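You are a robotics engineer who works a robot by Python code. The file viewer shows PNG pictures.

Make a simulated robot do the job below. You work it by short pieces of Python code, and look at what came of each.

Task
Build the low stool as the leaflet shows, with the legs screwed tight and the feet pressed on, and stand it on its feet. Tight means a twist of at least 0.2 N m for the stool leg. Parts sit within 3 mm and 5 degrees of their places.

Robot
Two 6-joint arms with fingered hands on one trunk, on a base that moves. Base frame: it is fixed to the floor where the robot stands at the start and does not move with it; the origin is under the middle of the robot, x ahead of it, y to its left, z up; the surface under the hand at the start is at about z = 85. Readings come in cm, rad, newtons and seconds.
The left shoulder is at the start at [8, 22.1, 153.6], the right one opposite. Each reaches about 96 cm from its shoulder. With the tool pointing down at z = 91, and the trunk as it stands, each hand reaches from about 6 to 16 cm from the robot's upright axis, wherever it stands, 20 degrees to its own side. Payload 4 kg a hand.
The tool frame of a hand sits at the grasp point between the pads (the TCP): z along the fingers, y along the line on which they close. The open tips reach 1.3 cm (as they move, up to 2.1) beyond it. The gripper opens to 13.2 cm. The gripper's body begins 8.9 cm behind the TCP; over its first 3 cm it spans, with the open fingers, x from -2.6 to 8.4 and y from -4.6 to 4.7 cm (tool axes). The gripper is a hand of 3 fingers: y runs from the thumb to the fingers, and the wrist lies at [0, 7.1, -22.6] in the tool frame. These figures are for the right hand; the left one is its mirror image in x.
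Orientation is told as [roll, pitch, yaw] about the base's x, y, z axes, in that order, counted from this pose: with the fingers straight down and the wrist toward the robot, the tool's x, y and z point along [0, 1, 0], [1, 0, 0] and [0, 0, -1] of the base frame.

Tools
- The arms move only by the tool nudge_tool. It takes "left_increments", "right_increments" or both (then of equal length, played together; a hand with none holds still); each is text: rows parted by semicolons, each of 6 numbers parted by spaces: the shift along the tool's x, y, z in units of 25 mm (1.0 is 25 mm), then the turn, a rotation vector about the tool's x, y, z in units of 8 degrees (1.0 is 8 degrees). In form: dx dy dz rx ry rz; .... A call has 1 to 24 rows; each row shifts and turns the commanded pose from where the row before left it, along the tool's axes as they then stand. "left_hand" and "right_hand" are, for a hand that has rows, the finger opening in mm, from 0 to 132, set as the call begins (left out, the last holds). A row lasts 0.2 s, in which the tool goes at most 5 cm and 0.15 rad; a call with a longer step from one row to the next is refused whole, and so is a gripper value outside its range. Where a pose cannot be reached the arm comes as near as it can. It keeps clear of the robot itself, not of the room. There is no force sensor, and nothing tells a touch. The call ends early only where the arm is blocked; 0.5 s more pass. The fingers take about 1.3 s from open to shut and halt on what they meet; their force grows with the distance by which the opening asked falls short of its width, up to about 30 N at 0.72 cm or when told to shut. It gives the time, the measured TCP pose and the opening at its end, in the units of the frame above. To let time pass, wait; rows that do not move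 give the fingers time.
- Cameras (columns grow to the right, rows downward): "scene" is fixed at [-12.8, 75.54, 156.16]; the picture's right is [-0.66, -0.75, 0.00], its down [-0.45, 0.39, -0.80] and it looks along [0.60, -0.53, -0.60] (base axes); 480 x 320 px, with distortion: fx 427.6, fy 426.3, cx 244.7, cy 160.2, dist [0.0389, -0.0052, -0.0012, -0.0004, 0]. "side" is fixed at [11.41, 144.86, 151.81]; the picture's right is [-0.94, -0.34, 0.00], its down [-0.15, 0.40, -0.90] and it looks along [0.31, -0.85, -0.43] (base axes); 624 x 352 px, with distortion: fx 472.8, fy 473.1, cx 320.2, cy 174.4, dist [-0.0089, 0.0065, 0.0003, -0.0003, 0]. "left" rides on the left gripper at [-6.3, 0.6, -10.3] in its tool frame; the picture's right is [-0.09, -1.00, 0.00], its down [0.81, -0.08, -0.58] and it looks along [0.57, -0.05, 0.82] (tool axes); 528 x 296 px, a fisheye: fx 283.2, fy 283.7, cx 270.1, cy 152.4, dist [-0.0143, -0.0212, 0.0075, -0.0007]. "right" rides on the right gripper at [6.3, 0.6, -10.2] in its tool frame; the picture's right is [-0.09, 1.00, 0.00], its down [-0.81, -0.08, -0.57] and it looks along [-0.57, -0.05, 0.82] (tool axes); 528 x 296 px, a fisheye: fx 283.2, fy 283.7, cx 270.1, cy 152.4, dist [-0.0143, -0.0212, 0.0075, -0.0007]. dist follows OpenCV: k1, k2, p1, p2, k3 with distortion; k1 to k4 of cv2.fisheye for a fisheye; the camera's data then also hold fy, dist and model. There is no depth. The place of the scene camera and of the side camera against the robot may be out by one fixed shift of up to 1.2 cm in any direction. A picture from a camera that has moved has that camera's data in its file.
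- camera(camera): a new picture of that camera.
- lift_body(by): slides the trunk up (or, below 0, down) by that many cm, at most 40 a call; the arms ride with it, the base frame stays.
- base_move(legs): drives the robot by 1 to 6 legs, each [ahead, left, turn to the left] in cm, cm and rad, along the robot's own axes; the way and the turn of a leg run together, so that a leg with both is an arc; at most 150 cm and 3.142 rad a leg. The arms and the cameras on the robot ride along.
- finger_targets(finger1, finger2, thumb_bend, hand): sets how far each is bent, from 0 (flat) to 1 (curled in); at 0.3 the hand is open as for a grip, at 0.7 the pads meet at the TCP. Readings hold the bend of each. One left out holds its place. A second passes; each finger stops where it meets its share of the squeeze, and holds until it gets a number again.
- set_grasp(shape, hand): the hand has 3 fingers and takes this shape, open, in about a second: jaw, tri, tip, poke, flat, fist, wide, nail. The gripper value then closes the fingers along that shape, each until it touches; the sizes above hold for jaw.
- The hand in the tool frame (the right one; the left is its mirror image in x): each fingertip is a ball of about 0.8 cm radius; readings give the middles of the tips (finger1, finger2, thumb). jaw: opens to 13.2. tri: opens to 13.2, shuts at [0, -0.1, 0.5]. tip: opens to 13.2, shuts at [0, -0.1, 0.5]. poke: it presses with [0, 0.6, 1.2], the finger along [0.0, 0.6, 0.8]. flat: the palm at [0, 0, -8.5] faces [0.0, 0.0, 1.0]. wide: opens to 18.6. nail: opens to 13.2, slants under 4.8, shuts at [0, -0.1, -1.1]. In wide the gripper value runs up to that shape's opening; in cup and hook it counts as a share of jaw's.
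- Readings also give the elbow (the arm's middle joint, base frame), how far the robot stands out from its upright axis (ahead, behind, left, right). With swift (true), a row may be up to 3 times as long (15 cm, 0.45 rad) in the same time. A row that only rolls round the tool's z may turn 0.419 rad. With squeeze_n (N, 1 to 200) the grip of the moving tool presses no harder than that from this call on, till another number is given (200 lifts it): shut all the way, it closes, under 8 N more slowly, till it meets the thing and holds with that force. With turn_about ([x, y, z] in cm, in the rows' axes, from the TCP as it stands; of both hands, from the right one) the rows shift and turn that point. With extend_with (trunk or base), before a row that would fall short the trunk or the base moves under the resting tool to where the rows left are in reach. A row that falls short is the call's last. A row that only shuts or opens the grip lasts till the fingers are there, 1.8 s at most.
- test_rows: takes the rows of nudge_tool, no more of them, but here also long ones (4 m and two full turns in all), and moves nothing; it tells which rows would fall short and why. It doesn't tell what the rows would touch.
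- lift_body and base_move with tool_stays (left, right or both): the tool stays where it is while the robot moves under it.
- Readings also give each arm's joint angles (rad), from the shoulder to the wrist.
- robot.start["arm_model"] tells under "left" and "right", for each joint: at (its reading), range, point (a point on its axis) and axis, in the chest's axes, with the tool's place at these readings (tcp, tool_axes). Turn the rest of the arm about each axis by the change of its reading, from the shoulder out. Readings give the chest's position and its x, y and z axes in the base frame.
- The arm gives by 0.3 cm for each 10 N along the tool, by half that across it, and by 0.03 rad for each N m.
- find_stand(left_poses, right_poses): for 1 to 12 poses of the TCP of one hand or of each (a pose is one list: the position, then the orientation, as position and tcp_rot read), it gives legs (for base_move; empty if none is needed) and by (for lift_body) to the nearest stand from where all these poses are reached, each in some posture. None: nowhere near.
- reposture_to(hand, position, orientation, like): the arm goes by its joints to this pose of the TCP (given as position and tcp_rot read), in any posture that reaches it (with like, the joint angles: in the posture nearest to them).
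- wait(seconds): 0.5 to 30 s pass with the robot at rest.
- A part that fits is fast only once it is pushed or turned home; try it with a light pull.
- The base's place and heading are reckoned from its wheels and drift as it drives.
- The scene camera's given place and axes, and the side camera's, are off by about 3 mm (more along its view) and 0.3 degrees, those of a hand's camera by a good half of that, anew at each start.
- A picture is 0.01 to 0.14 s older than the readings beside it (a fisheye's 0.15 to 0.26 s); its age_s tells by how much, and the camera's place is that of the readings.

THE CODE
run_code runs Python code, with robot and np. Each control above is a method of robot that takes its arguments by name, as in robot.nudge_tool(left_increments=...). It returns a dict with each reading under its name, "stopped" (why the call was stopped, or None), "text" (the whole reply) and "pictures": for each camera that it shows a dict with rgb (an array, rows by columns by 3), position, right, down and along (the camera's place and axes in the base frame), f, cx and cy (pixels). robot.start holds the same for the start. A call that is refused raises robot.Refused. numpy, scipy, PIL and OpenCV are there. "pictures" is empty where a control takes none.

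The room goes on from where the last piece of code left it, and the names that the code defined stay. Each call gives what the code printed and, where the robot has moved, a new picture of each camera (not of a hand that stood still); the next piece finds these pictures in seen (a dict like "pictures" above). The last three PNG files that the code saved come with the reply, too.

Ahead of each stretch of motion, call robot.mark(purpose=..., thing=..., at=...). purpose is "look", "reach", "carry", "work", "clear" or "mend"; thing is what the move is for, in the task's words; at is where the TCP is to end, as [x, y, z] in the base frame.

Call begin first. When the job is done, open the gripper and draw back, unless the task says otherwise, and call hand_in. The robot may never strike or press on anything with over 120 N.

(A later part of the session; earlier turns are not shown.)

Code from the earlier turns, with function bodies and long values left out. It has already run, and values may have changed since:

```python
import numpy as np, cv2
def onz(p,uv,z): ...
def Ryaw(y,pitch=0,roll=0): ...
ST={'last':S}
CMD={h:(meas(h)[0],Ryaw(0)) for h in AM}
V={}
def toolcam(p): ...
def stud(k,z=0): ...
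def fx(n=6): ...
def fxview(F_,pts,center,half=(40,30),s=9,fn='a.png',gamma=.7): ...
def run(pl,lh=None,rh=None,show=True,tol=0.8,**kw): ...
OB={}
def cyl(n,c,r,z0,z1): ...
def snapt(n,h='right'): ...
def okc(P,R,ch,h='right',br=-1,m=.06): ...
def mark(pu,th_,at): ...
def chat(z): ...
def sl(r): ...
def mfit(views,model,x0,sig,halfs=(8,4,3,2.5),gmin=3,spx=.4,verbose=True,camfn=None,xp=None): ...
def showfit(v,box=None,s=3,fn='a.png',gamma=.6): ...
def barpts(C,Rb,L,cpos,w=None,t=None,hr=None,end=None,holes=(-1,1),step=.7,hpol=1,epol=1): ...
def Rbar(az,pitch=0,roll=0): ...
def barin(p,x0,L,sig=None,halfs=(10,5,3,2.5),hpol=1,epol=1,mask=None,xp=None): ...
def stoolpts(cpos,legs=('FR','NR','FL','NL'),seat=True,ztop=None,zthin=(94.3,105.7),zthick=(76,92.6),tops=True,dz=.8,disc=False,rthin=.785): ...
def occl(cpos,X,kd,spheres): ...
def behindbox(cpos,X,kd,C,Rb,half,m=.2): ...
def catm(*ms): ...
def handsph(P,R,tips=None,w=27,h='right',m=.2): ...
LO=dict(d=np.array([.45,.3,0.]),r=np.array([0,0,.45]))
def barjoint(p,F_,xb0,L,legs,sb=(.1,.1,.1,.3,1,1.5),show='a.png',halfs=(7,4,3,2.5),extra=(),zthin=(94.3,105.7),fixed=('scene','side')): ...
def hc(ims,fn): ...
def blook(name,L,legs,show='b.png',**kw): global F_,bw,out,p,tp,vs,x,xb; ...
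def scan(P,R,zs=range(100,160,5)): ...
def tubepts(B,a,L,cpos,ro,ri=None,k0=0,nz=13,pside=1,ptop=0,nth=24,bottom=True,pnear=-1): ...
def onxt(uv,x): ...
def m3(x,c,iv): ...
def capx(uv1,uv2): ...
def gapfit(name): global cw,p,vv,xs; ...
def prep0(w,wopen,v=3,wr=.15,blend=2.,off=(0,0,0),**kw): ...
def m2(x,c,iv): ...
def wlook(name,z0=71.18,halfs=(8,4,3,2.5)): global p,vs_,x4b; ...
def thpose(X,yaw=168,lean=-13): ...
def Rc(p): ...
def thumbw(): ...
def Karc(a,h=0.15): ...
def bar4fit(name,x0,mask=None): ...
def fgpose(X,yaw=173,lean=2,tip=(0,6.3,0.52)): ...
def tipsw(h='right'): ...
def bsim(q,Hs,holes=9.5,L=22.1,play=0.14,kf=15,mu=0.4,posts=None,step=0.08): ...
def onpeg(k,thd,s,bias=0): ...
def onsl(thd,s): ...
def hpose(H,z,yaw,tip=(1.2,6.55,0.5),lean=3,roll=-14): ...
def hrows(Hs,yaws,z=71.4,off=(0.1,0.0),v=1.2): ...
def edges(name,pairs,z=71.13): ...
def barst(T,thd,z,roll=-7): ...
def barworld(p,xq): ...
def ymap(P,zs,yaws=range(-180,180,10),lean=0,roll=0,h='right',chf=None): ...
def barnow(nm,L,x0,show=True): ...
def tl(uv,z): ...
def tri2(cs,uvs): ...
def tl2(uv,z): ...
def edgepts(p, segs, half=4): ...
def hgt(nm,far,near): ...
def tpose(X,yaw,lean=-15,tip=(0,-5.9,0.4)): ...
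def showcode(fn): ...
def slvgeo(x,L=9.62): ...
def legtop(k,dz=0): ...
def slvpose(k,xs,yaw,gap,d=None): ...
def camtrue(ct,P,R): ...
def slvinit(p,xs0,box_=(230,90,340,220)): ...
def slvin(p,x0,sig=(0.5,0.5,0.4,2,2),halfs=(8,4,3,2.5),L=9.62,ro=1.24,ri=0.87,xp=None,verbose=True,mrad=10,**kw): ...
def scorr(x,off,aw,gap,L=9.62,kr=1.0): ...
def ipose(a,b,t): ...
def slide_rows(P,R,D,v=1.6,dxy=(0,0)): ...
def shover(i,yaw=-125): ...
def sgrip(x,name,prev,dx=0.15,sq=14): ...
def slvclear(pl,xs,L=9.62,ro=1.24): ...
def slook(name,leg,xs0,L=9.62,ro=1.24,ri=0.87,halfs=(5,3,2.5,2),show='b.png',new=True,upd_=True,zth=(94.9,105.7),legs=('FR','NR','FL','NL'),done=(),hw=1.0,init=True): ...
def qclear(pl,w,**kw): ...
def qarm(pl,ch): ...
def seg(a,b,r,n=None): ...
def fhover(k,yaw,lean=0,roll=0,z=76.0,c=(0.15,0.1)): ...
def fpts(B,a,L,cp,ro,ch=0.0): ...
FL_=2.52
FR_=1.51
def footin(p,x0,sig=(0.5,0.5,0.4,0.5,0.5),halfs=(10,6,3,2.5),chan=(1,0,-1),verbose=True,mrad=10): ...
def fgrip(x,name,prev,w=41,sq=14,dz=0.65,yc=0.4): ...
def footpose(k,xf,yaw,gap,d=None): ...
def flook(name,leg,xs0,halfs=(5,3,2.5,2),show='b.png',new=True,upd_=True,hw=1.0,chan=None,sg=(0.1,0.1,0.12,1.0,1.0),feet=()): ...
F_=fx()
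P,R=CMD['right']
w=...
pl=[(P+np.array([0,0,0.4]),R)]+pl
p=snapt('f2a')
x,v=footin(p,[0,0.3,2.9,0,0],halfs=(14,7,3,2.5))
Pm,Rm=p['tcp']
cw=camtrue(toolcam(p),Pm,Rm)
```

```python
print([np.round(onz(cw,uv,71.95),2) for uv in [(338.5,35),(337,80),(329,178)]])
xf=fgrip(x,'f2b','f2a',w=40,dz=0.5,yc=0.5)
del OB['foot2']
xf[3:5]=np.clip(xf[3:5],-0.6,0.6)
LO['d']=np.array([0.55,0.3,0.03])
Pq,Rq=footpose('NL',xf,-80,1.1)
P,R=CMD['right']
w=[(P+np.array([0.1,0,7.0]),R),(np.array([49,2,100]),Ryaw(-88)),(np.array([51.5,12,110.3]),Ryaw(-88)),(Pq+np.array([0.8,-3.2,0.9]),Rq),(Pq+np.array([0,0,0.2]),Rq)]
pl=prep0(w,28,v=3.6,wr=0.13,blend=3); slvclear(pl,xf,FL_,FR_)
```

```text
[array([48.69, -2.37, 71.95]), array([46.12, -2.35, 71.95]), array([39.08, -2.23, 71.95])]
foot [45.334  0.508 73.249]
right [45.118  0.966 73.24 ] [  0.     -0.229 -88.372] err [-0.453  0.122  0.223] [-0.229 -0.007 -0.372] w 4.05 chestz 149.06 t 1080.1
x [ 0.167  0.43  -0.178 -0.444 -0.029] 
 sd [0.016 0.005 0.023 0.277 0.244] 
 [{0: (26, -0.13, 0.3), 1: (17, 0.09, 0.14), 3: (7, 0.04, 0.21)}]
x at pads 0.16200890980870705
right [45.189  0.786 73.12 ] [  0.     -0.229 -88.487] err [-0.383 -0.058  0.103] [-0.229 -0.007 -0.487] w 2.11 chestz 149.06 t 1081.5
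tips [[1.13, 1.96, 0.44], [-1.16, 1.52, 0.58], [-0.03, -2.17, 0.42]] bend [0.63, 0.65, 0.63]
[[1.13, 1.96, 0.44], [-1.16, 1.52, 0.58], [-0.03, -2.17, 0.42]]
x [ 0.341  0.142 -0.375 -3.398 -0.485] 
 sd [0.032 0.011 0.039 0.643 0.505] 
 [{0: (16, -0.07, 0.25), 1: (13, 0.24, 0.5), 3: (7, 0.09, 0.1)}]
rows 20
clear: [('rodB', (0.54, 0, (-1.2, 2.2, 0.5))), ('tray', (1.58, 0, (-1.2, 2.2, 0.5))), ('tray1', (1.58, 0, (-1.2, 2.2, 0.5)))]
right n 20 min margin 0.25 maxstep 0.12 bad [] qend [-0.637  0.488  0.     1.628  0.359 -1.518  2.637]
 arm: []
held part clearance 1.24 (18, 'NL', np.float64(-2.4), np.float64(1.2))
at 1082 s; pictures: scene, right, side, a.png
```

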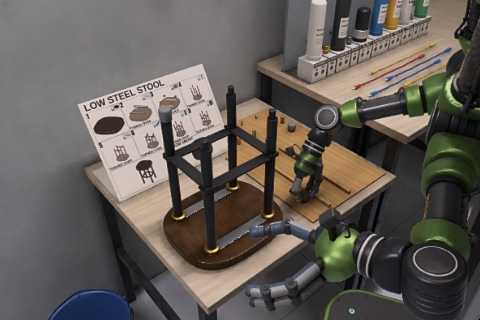

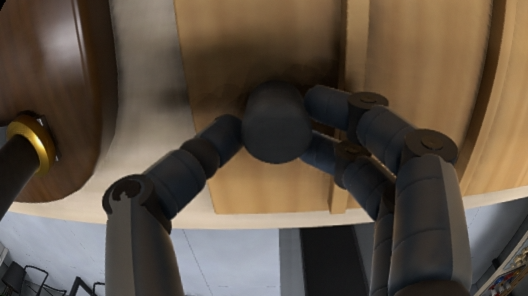

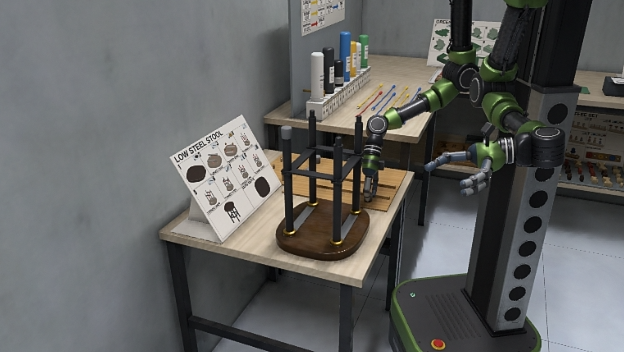

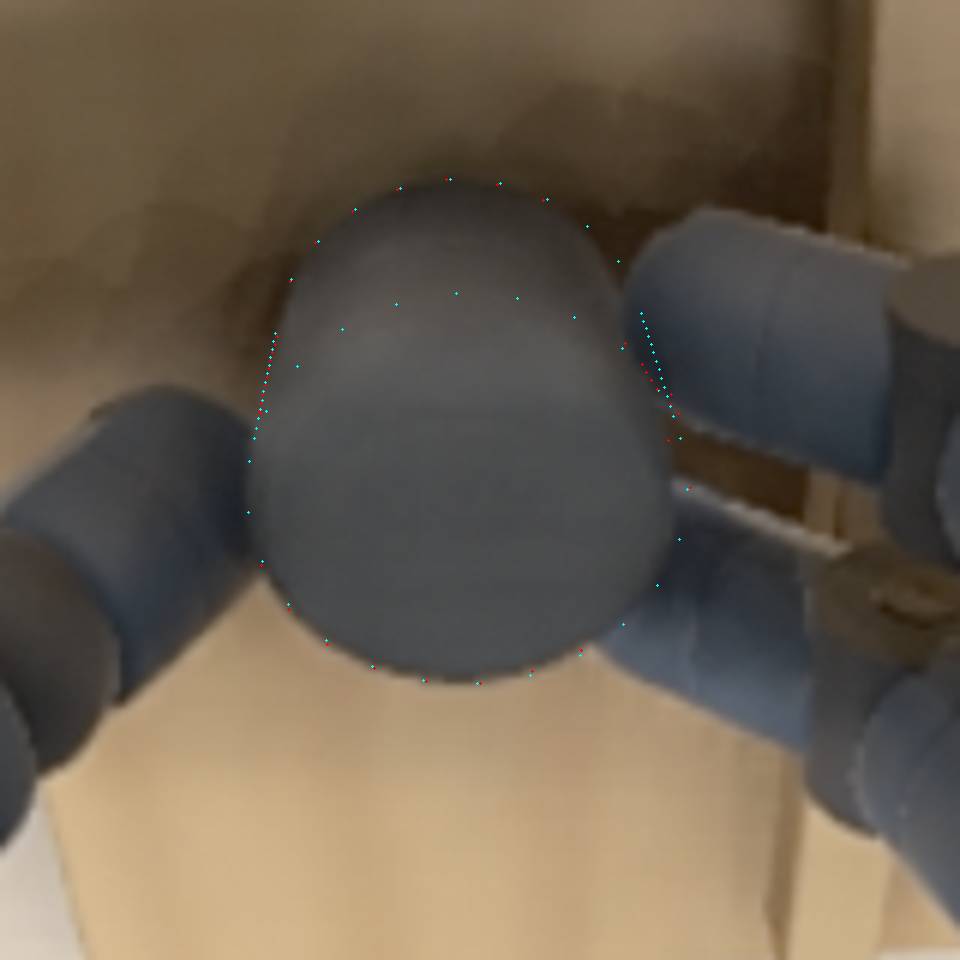

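```python
xf=np.array([0.2,0.1,-0.3,0,0])
Pq,Rq=footpose('NL',xf,-80,1.1)
w[-2]=(Pq+np.array([0.8,-3.2,0.9]),Rq); w[-1]=(Pq+np.array([0,0,0.2]),Rq)
pl=prep0(w,28,v=3.6,wr=0.13,blend=3); slvclear(pl,xf,FL_,FR_)
mark('carry','foot',list(np.round(Pq-np.array([0,0,3.0]),1)))
r=run({'right':pl+[pl[-1]]},rh=0,squeeze_n=15)
x,off,aw=flook('f2c','NL',xf,halfs=(8,4,3,2),feet=('FL',),sg=(0.15,0.15,0.15,1,1))
```

```text
rows 20
clear: [('rodB', (0.54, 0, (-1.2, 2.2, 0.5))), ('tray', (1.58, 0, (-1.2, 2.2, 0.5))), ('tray1', (1.58, 0, (-1.2, 2.2, 0.5)))]
right n 20 min margin 0.25 maxstep 0.12 bad [] qend [-0.628  0.489  0.     1.627  0.375 -1.517  2.637]
 arm: []
held part clearance 1.24 (18, 'NL', np.float64(-2.4), np.float64(1.2))
right [ 45.793  33.578 109.94 ] [ -0.057   0.057 -80.465] err [-0.176  0.038  0.1  ] [ 0.047  0.066 -0.465] w 2.11 chestz 149.13 t 1086.6
tips [[1.25, 1.93, 0.58], [-1.23, 1.53, 0.54], [0.01, -1.9, 0.28]]
in tool [ 0.29  0.16 -0.42  0.98 -0.11] true-read [ 0.54  0.35 -0.02 -0.03  0.    0.7 ] sd [0.03 0.01 0.03 0.66 0.42 0.03 0.02 0.09] fx [0.95 0.62 0.41 0.31]
bottom - leg top [-0.06  0.06  1.47] tilt deg (x,y) [-0.87 -0.3 ]
at 1087 s; pictures: scene, right, side, b.png
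```

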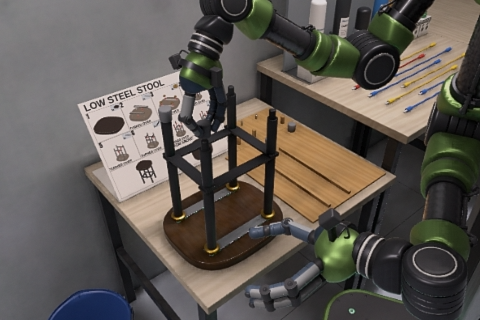

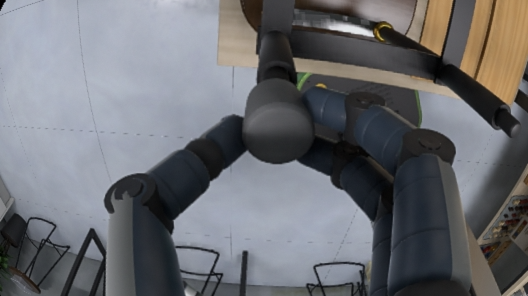

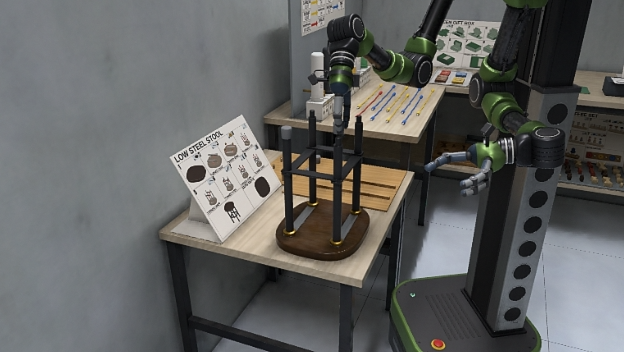

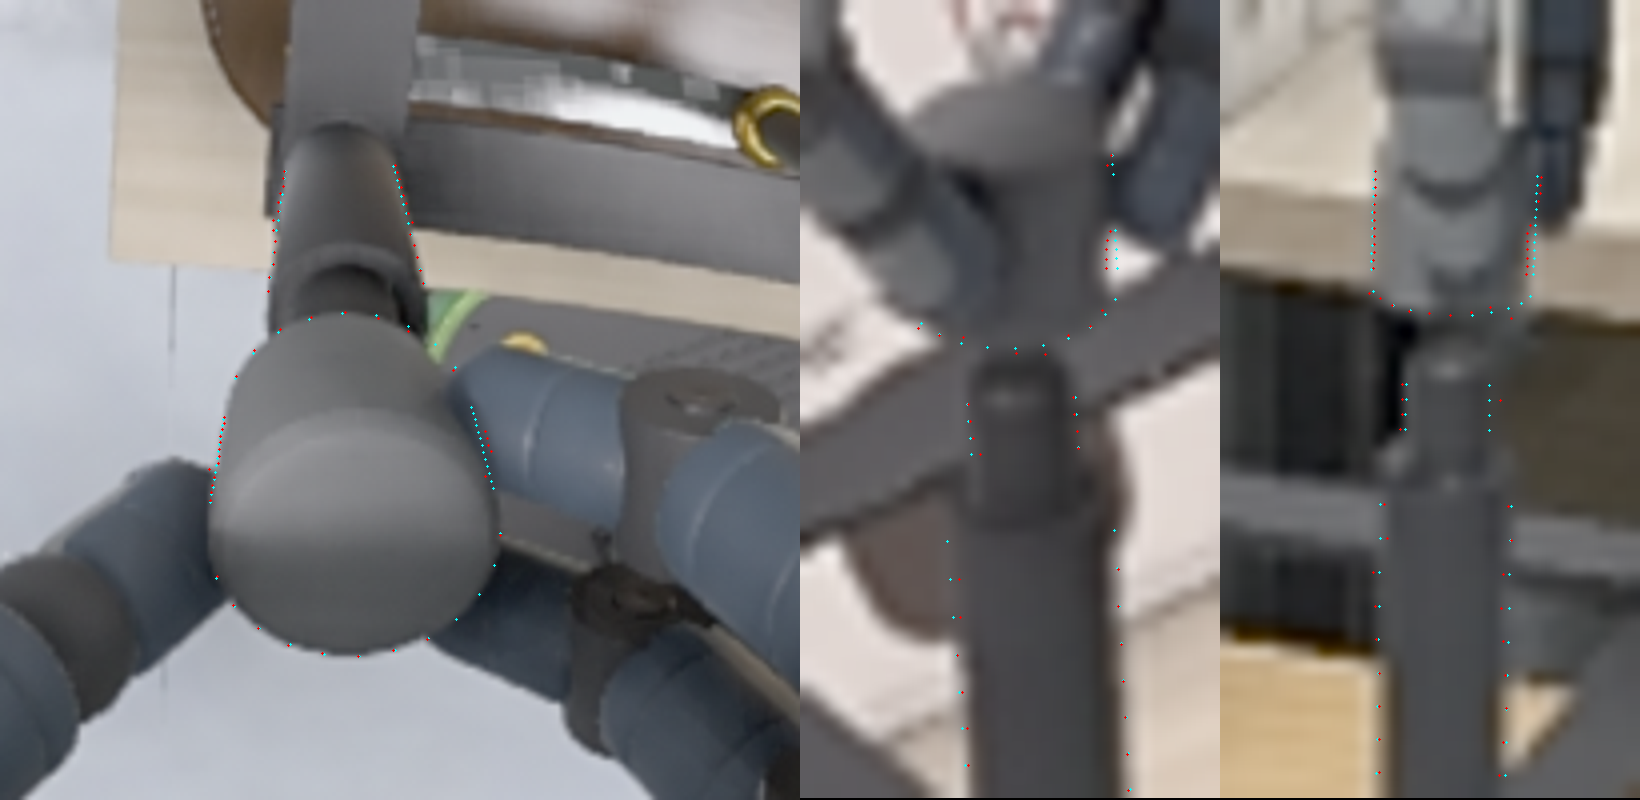

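```python
T=scorr(x,off,aw,0.3,L=FL_,kr=0)
P,R=CMD['right']
pl=[ipose((P,R),T,0.5)]+[(T[0]+np.array([0,0,dz]),T[1]) for dz in (0,-0.2,-0.45,-0.75,-1.1,-1.4,-1.4)]
r=run({'right':pl})
x,off,aw=flook('f2d','NL',x[:5],feet=('FL','NL'),sg=(0.1,0.1,0.3,2,2))
```

```text
right [ 45.893  33.458 107.38 ] [ -0.057   0.057 -80.465] err [-0.132 -0.023  0.113] [ 0.047  0.066 -0.465] w 2.13 chestz 149.13 t 1088.8
tips [[1.13, 1.91, 0.4], [-1.19, 1.43, 0.54], [0.01, -1.9, 0.28]]
in tool [ 0.32  0.13 -0.48  0.62  0.4 ] true-read [ 0.49  0.36 -0.14 -0.02 -0.    0.75] sd [0.03 0.01 0.03 0.76 0.37 0.03 0.02 0.09] fx [1.06 0.77 0.4  0.22]
bottom - leg top [ 0.02 -0.04 -1.15] tilt deg (x,y) [-0.62  0.26]
at 1089 s; pictures: scene, right, side, b.png
```

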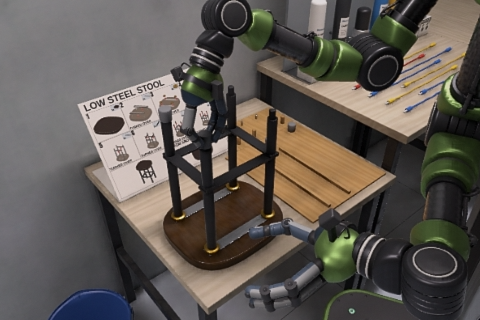

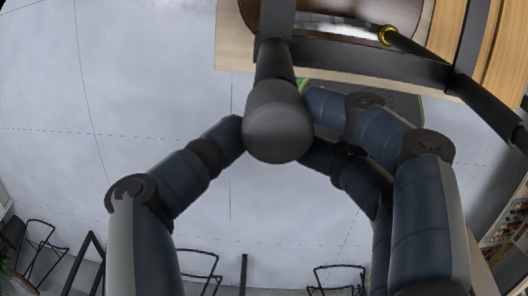

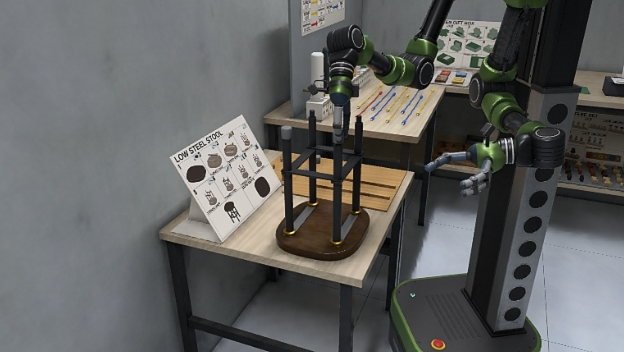

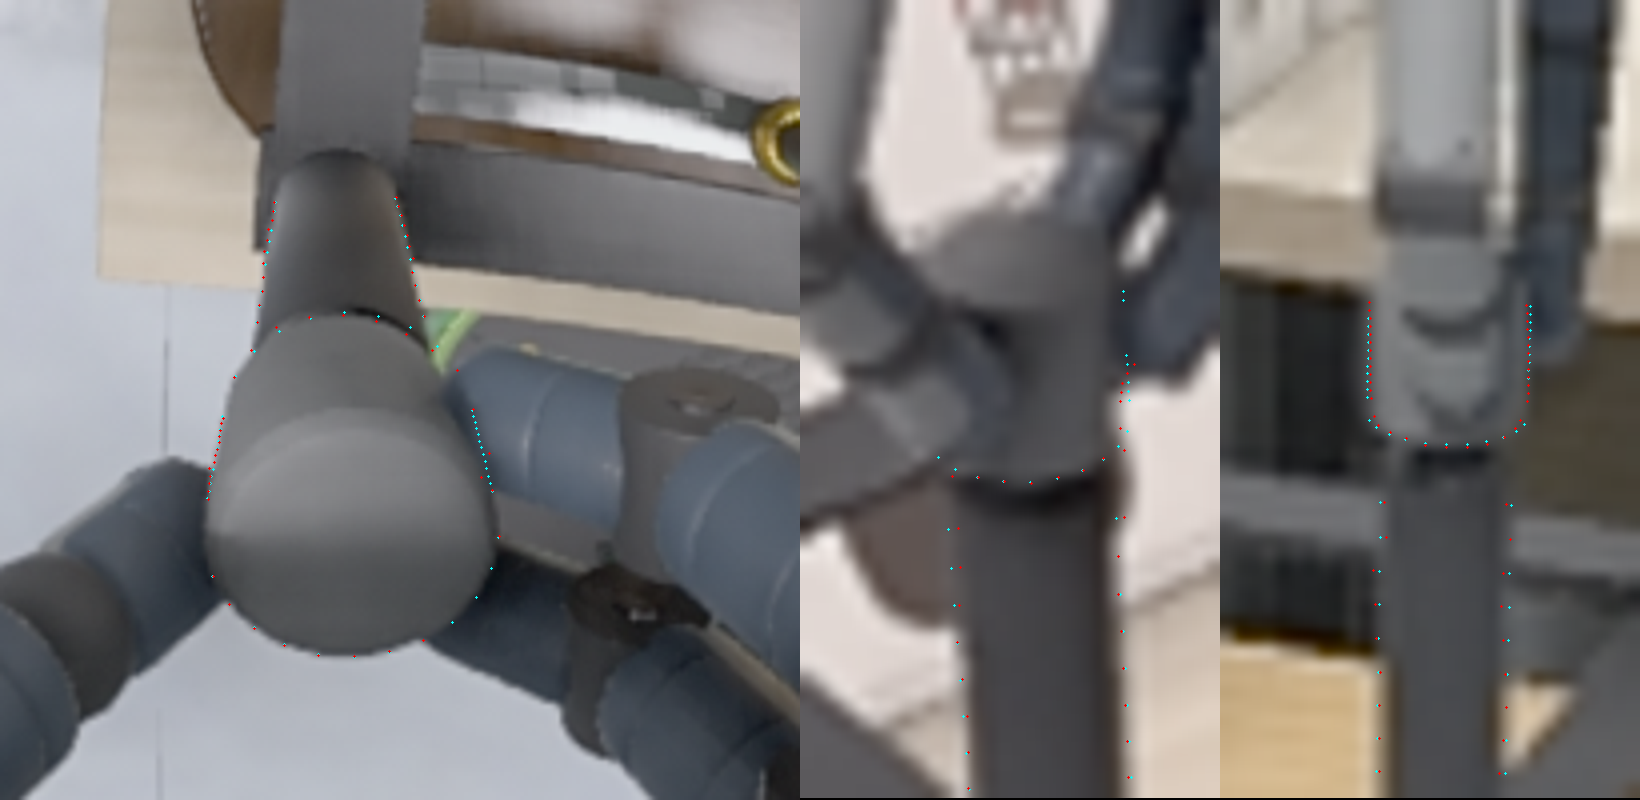

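```python
def fpress(name,leg,x,off,feet):
    P,R=CMD['right']
    mark('work','foot',list(np.round(P+np.array([0,0,-1.0]),1)))
    home=-(1.95+off[2])
    pl=[(P+np.array([0,0,dz]),R) for dz in list(np.linspace(0,home-1.45,8)[1:])+[home-1.45]]
    r=run({'right':pl},rh=0,squeeze_n=30,tol=2.5)
    x,off1,aw=flook(name+'p',leg,x[:5],feet=feet,sg=(0.15,0.15,0.6,2,2),halfs=(8,4,3,2),show='a.png')
    pl=[(P+np.array([0,0,home+dz]),R) for dz in (-0.7,0,0.35,0.6,0.6)]
    r=run({'right':pl},squeeze_n=15,tol=2.5)
    x,off2,aw=flook(name+'q',leg,x[:5],feet=feet,sg=(0.15,0.15,0.6,2,2),halfs=(8,4,3,2))
    return x,off1,off2
x,o1,o2=fpress('f2','NL',x,off,('FL','NL'))
```

```text
right [ 45.853  33.548 106.24 ] [  0.229   0.516 -80.408] err [-0.172  0.067  1.223] [ 0.547 -0.138 -0.409] w 2.25 chestz 149.03 t 1090.6
tips [[1.13, 1.91, 0.4], [-1.2, 1.21, 0.25], [0.01, -1.79, 0.24]]
in tool [ 0.37  0.17 -0.7   0.03  1.81] true-read [ 0.38  0.35 -0.02 -0.02  0.07  0.3 ] sd [0.03 0.01 0.03 0.72 0.45 0.03 0.02 0.09] fx [1.09 0.6  0.22 0.17]
bottom - leg top [-0.09 -0.04 -1.95] tilt deg (x,y) [-0.41  1.25]
right [ 45.883  33.538 106.61 ] [ -0.401  -0.573 -80.465] err [-0.142  0.057 -0.457] [-0.633  0.298 -0.467] w 2.04 chestz 149.08 t 1091.9
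tips [[1.21, 1.93, 0.51], [-1.24, 1.19, 0.46], [0.03, -1.99, 0.33]]
in tool [ 0.39  0.1  -0.45  0.08  1.67] true-read [ 0.41  0.3  -0.11 -0.02  0.01  0.72] sd [0.03 0.01 0.03 0.78 0.48 0.03 0.02 0.1 ] fx [1.08 0.65 0.34 0.26]
bottom - leg top [-0.04 -0.06 -1.92] tilt deg (x,y) [-0.08  2.29]
at 1092 s; pictures: scene, right, side, a.png, b.png
```

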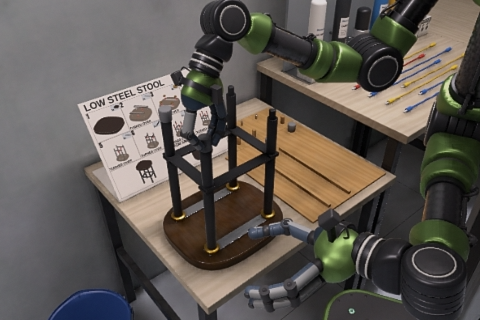

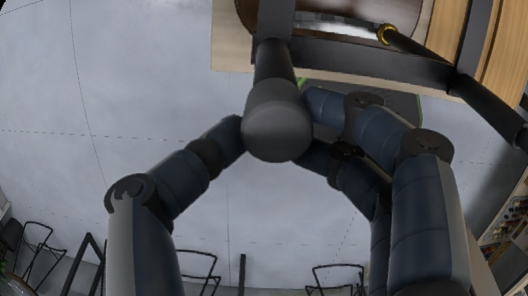

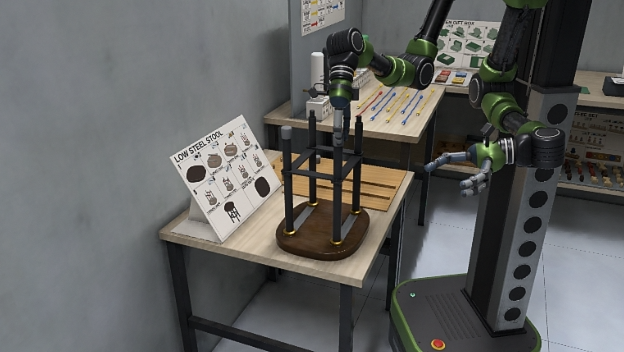

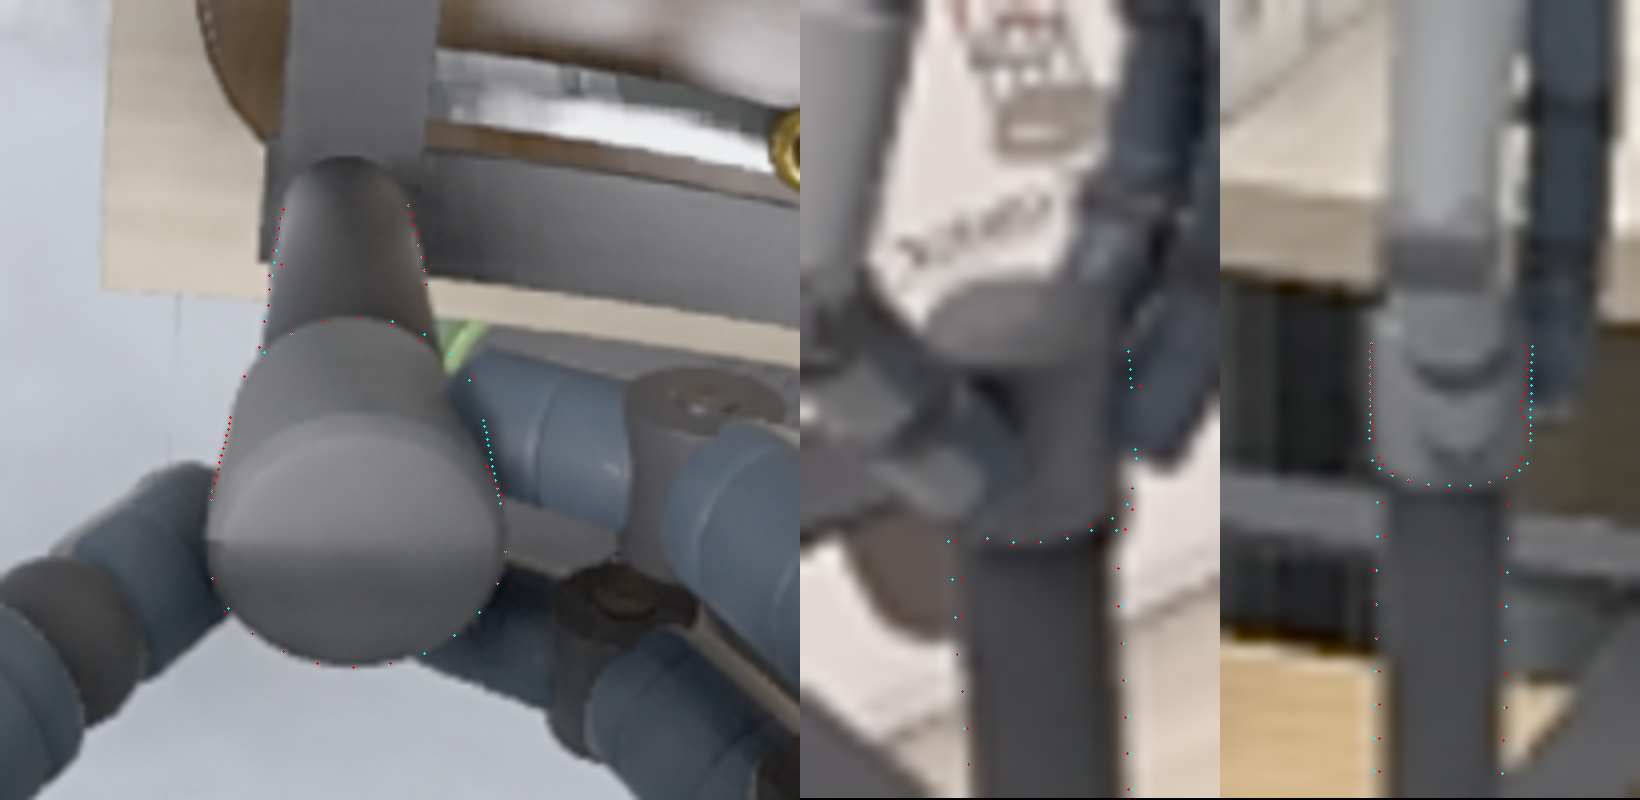

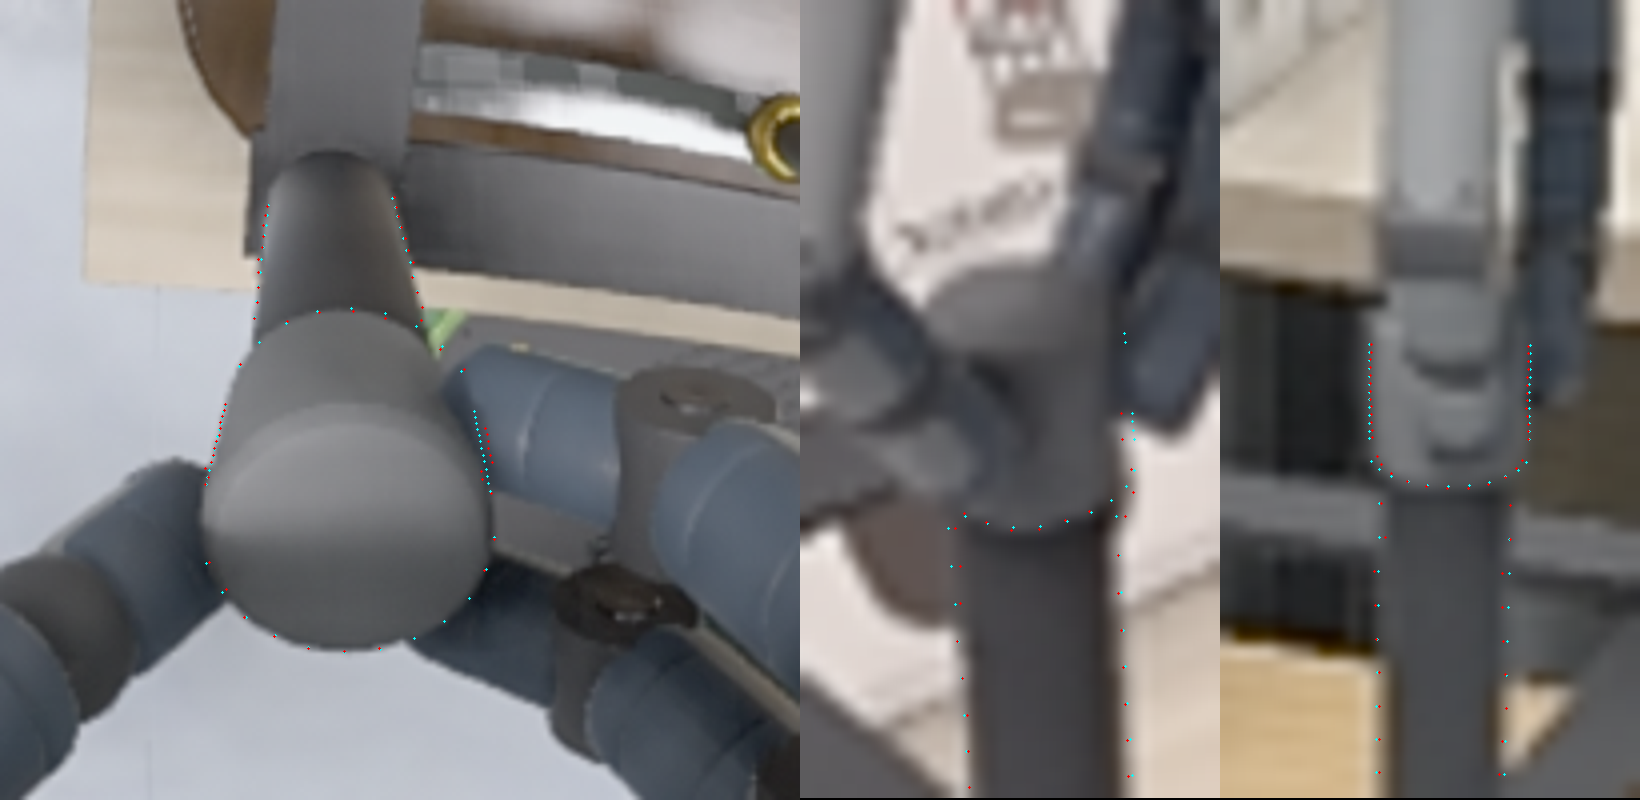

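```python
mark('clear','foot',[48,30,111])
P,R=CMD['right']
r=run({'right':[(P+np.array([0,0,-0.5]),R)]*3},rh=44,show=False)
cyl('FNL',stud('NL',0)[:2],1.52,104.2,107.5)
for yaw in (-140,-130,-120,-110):
  for lean,roll in ((0,0),(0,8),(0,12),(-4,8),(-6,6),(-8,4),(-8,8)):
    pl_=[(np.array([73.95,-23.3,z]),Ryaw(yaw,lean,roll)) for z in (73.0,75.5,78,81,84)]
    q=okc(pl_[0][0],pl_[0][1],chat(149),m=0.08)
    c=qclear(pl_,42,skip=('foot4','tray','table','tray1'))
    print(yaw,lean,roll,q is not None,{a:b for a,b in c.items() if b<4}, qarm(pl_,chat(149)) if q is not None else '')
```

```text
-140 0 0 True {'ntable': -0.7, 'tube': 3.3, 'gear': 3.1} arm: [('ntable', (2.5, 0)), ('gear', (4.9, 0))]
-140 0 8 True {'ntable': 0.6} arm: [('ntable', (3.9, 0))]
-140 0 12 True {'ntable': 1.2} arm: [('ntable', (4.5, 0))]
-140 -4 8 True {'ntable': 1.1} arm: [('ntable', (4.6, 0))]
-140 -6 6 True {'ntable': 1.1} arm: [('ntable', (4.6, 0))]
-140 -8 4 True {'ntable': 1.0} arm: [('ntable', (4.6, 0))]
-140 -8 8 True {'ntable': 1.7} arm: [('ntable', (5.3, 0))]
-130 0 0 True {'ntable': 0.1, 'gear': 3.9} arm: [('ntable', (2.3, 0)), ('gear', (4.0, 0)), ('tube', (5.0, 4))]
-130 0 8 True {'ntable': 1.1} arm: [('ntable', (3.4, 0))]
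-130 0 12 True {'ntable': 1.7} arm: [('ntable', (3.9, 0))]
-130 -4 8 True {'ntable': 1.8} arm: [('ntable', (4.2, 0))]
-130 -6 6 True {'ntable': 1.8} arm: [('ntable', (4.3, 0))]
-130 -8 4 True {'ntable': 1.9} arm: [('ntable', (4.4, 0))]
-130 -8 8 True {'ntable': 2.3} arm: [('ntable', (5.0, 0))]
-120 0 0 True {'ntable': 1.0, 'gear': 3.7} arm: [('ntable', (2.1, 0)), ('gear', (3.0, 0)), ('tube', (3.7, 0))]
-120 0 8 True {'ntable': 1.3} arm: [('ntable', (2.9, 0)), ('gear', (5.8, 0))]
-120 0 12 True {'ntable': 1.5} arm: [('ntable', (3.2, 0))]
-120 -4 8 True {'ntable': 1.6} arm: [('ntable', (3.8, 0))]
-120 -6 6 True {'ntable': 1.7} arm: [('ntable', (4.0, 0)), ('gear', (5.9, 0))]
-120 -8 4 True {'ntable': 1.8} arm: [('ntable', (4.3, 0)), ('gear', (5.6, 0))]
-120 -8 8 True {'ntable': 1.9} arm: [('ntable', (4.7, 0))]
-110 0 0 True {'ntable': 0.8, 'tube': 3.4, 'gear': 2.7} arm: [('gear', (1.9, 0)), ('ntable', (2.0, 0)), ('tube', (2.6, 4))]
-110 0 8 True {'ntable': 1.1} arm: [('ntable', (2.5, 0)), ('gear', (4.7, 0)), ('tube', (5.5, 0))]
-110 0 12 True {'ntable': 1.2} arm: [('ntable', (2.6, 0))]
-110 -4 8 True {'ntable': 1.4} arm: [('ntable', (3.4, 0)), ('gear', (5.3, 0))]
-110 -6 6 True {'ntable': 1.5} arm: [('ntable', (3.8, 0)), ('gear', (5.1, 0)), ('tube', (5.8, 4))]
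-110 -8 4 True {'ntable': 1.6} arm: [('ntable', (4.1, 0)), ('gear', (5.0, 0)), ('tube', (5.5, 0))]
-110 -8 8 True {'ntable': 1.7} arm: [('ntable', (4.4, 0))]
at 1093 s; pictures: scene, right, side
```

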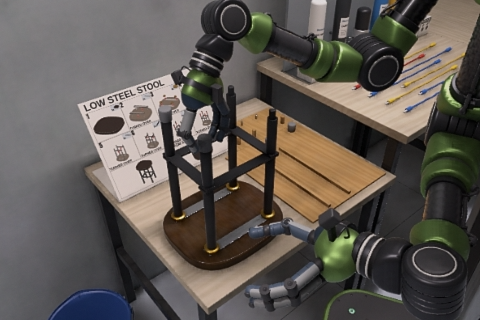

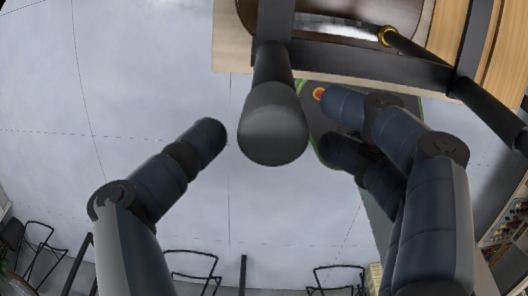

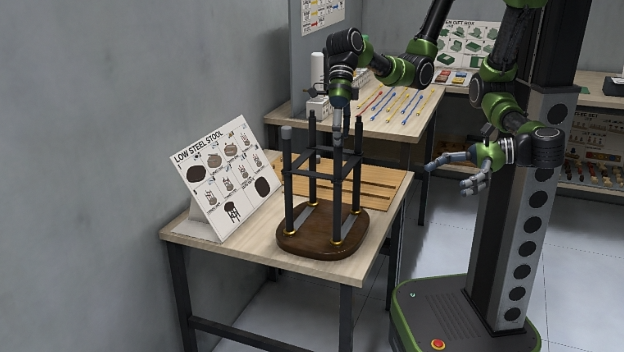

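```python
mark('reach','foot',[73.9,-23.3,72.8])
P,R=CMD['right']
H=fhover(4,-126,-4,7,z=76.0,c=(0.25,0.4))
w=[(P+np.array([0,0,4.4]),R),(np.array([54,24,111.3]),Ryaw(-88)),(np.array([64,4,109]),Ryaw(-103)),(np.array([72,-16,92]),Ryaw(-123,-3,6)),(H[0]+np.array([0,1.2,6]),H[1]),H]
pl=prep0(w,44,v=4.4,wr=0.13,blend=2.5)
```

```text
rows 22
clear: [('FNL', (0.61, 1, (0.0, -3.1, 0.4))), ('TNL', (1.38, 0, (0.0, -3.1, 0.4))), ('foot4', (1.38, 65, (-1.2, 3.1, 0.5)))]
right n 22 min margin 0.29 maxstep 0.15 bad [] qend [ 0.628  0.237  0.     0.996  0.631 -0.909  1.723]
 arm: []
at 1093 s; pictures: none, as the robot has not moved
```

```python
r=run({'right':pl+[pl[-1]]},rh=44)
p=snapt('f4a'); P,R=p['tcp']
def toolx(p,top):
    P,R=p['tcp']; t0=R.T@(np.array(top)-P); dn=R.T@np.array([0,0,-1.0])
    return np.r_[t0,np.degrees(np.arctan(dn[0]/dn[2])),np.degrees(np.arctan(dn[1]/dn[2]))]
x,v=footin(p,toolx(p,[73.9,-23.3,73.2]),halfs=(14,7,3,2.5))
showfit(v,(200,30,400,190),5,'a.png'); print(P+R@x[:3])
```

```text
right [ 73.881 -23.099  76.08 ] [   6.99    -4.183 -126.187] err [-0.495 -0.141  0.101] [-0.142  0.116 -0.188] w 4.52 chestz 149.09 t 1098.8
x [-0.152  0.316  2.886 -7.82  -3.834] 
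 sd [0.017 0.007 0.033 0.307 0.297] 
 [{0: (26, -0.04, 0.25), 1: (24, 0.02, 0.21), 3: (9, -0.19, 0.19)}]
[ 73.732 -23.642  73.228]
at 1099 s; pictures: scene, right, side, a.png
```

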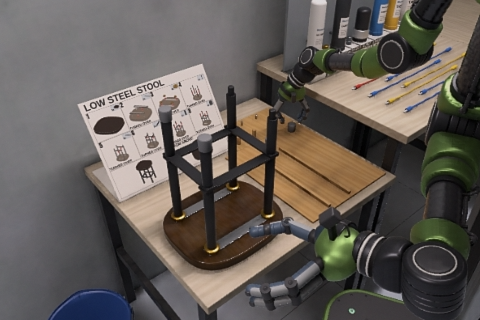

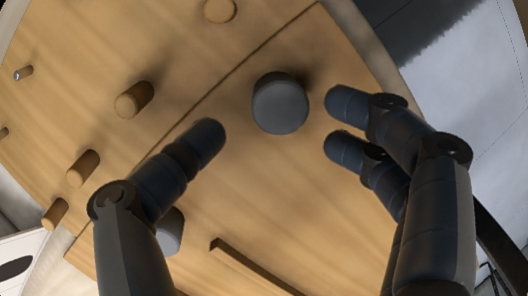

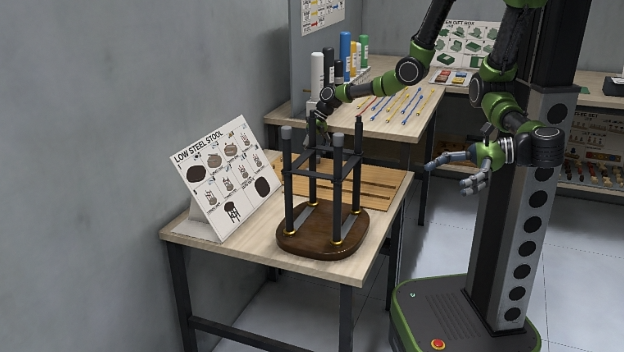

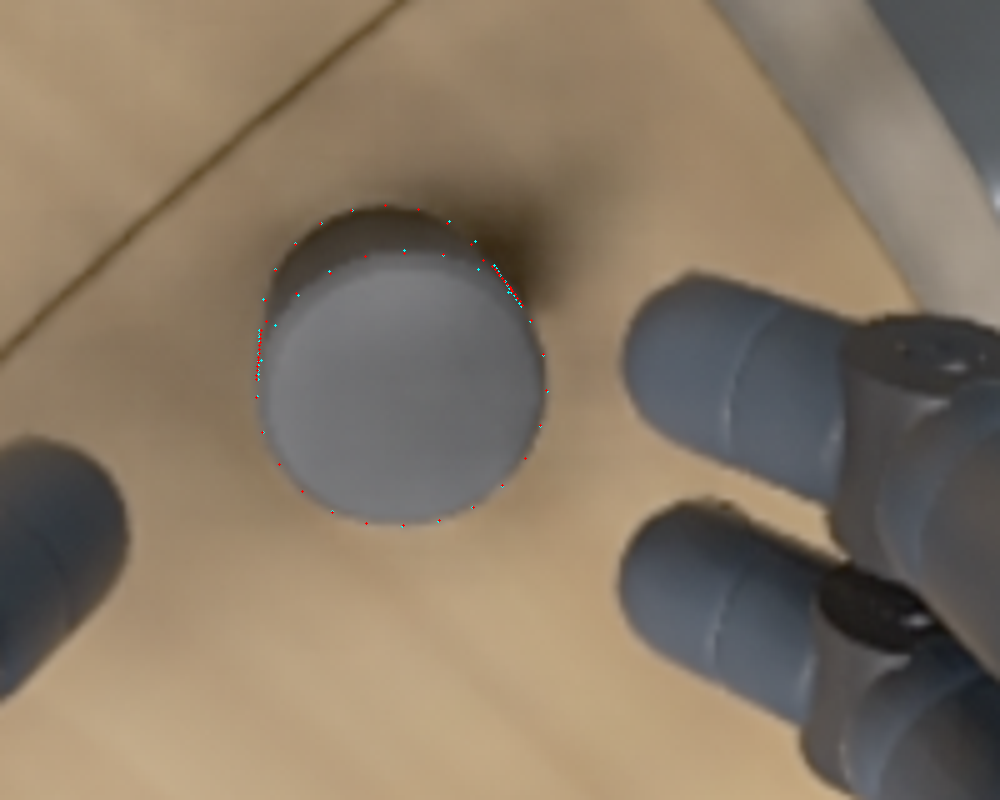

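```python
xf=fgrip(x,'f4b','f4a',w=44,dz=0.85,yc=0.3)
del OB['foot4']
print(toolx(V['f4b'],[73.73,-23.64,73.2]))
```

```text
foot [ 73.732 -23.642  73.228]
right [ 74.162 -23.268  72.85 ] [   6.99    -4.297 -126.187] err [-0.217 -0.068  0.15 ] [-0.234  0.183 -0.188] w 4.52 chestz 149.09 t 1100.1
x [ 0.062  0.487 -0.336 -8.062 -3.652] 
 sd [0.012 0.005 0.02  0.207 0.221] 
 [{0: (26, -0.09, 0.21), 1: (22, 0.01, 0.03), 3: (9, -0.27, 0.27)}]
x at pads -0.04948739842761315
right [ 74.162 -23.258  72.84 ] [   6.99    -4.297 -126.187] err [-0.217 -0.058  0.14 ] [-0.234  0.183 -0.188] w 2.41 chestz 149.09 t 1101.8
tips [[1.18, 1.89, 0.53], [-1.23, 1.81, 0.48], [-0.03, -1.9, 0.2]] bend [0.63, 0.64, 0.63]
[[1.18, 1.89, 0.53], [-1.23, 1.81, 0.48], [-0.03, -1.9, 0.2]]
x [ 0.008  0.289 -0.468 -8.43  -7.936] 
 sd [0.018 0.008 0.029 0.379 0.551] 
 [{0: (11, -0.11, 0.13), 1: (17, 0.04, 0.16), 3: (5, 0.51, 0.82)}]
[-0.084  0.588 -0.329 -6.99  -4.329]
at 1102 s; pictures: scene, right, side, a.png
```

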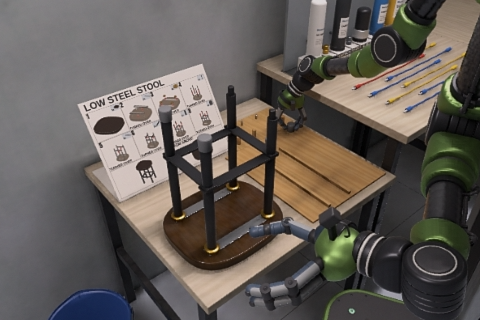

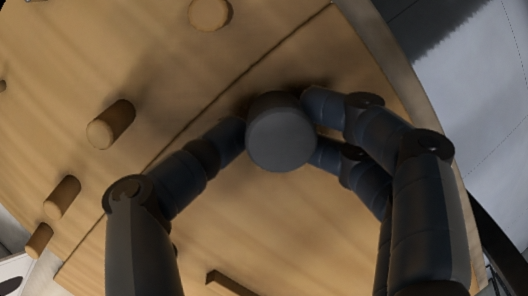

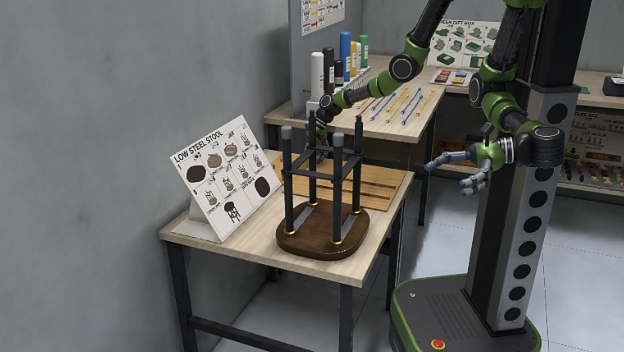

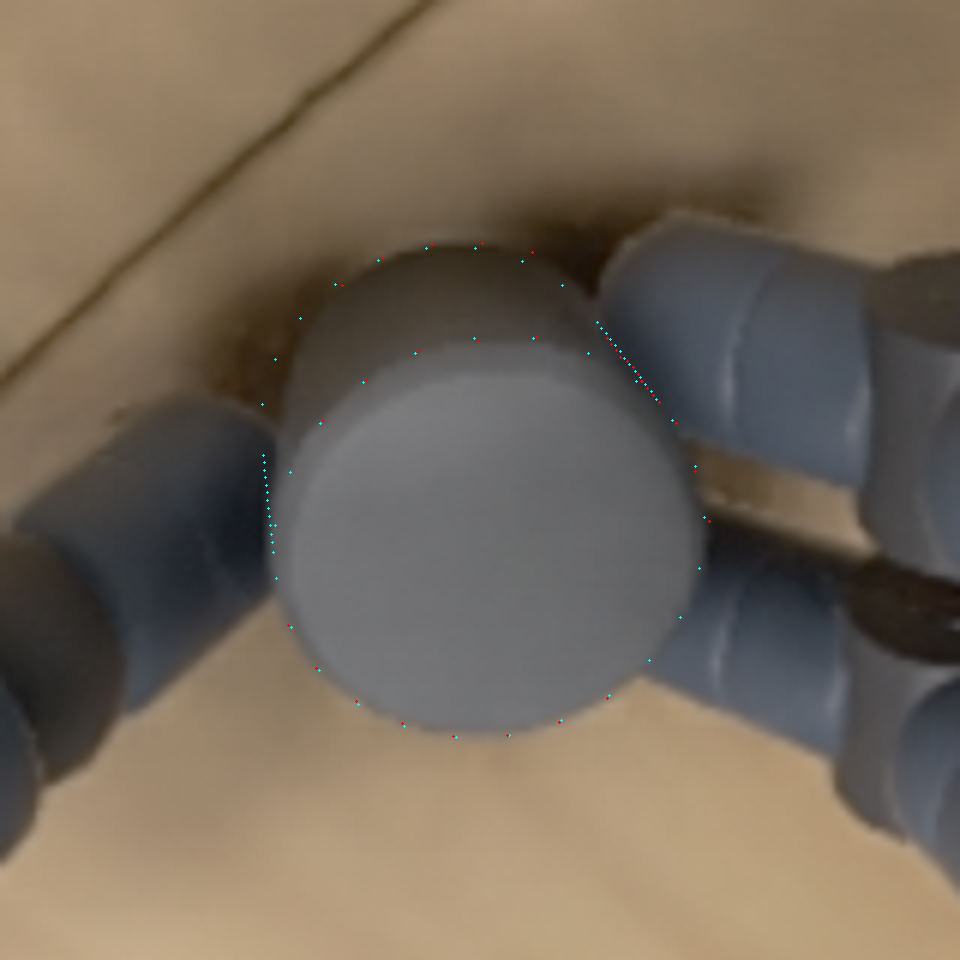

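```python
xf=np.array([0.0,0.3,-0.47,-7.2,-4.0])
LO['d']=np.array([0.6,0.33,-0.03])
Pq,Rq=footpose('NR',xf,-88,1.0)
P,R=CMD['right']
w=[(P+np.array([0,1.0,7.0]),R),(np.array([69,-14,94]),Ryaw(-119,-4,7)),(np.array([57,2,108.5]),Ryaw(-100,-4,7)),(Pq+np.array([2.2,-2.4,0.9]),Rq),(Pq+np.array([0,0,0.1]),Rq)]
pl=prep0(w,28,v=3.6,wr=0.13,blend=3); slvclear(pl,xf,FL_,FR_)
```

```text
rows 21
clear: [('tray', (1.19, 0, (0.0, -2.2, 0.4))), ('tray1', (1.19, 0, (0.0, -2.2, 0.4))), ('table', (1.67, 0, (0.0, -2.2, 0.4)))]
right n 21 min margin 0.26 maxstep 0.16 bad [] qend [-0.52   0.089  0.     2.219  0.24  -1.706  2.633]
 arm: [('ntable', (5.0, 0))]
held part clearance 1.1 (19, 'NR', np.float64(-2.4), np.float64(1.1))
at 1102 s; pictures: none, as the robot has not moved
```

```python
mark('carry','foot',list(np.round(Pq-np.array([0,0,3.0]),1)))
r=run({'right':pl+[pl[-1]]},rh=0,squeeze_n=15)
x,off,aw=flook('f4c','NR',xf,halfs=(7,4,3,2),feet=('FL','NL'),sg=(0.15,0.15,0.15,1.2,1.2))
```

```text
right [ 45.992  14.838 109.48 ] [  7.047  -4.297 -88.601] err [-0.127  0.124 -0.034] [-0.346  0.118 -0.362] w 2.2 chestz 149.1 t 1107.4
tips [[1.18, 1.89, 0.53], [-1.25, 1.67, 0.54], [-0.08, -1.88, 0.38]]
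in tool [ 0.1   0.22 -0.53 -6.64 -1.42] true-read [ 0.65  0.33 -0.17 -0.15  0.07  0.65] sd [0.03 0.01 0.04 0.61 0.42 0.02 0.02 0.1 ] fx [ 1.28  1.09  0.97 -0.1 ]
bottom - leg top [0.04 0.09 1.  ] tilt deg (x,y) [-0.44  3.02]
at 1107 s; pictures: scene, right, side, b.png
```

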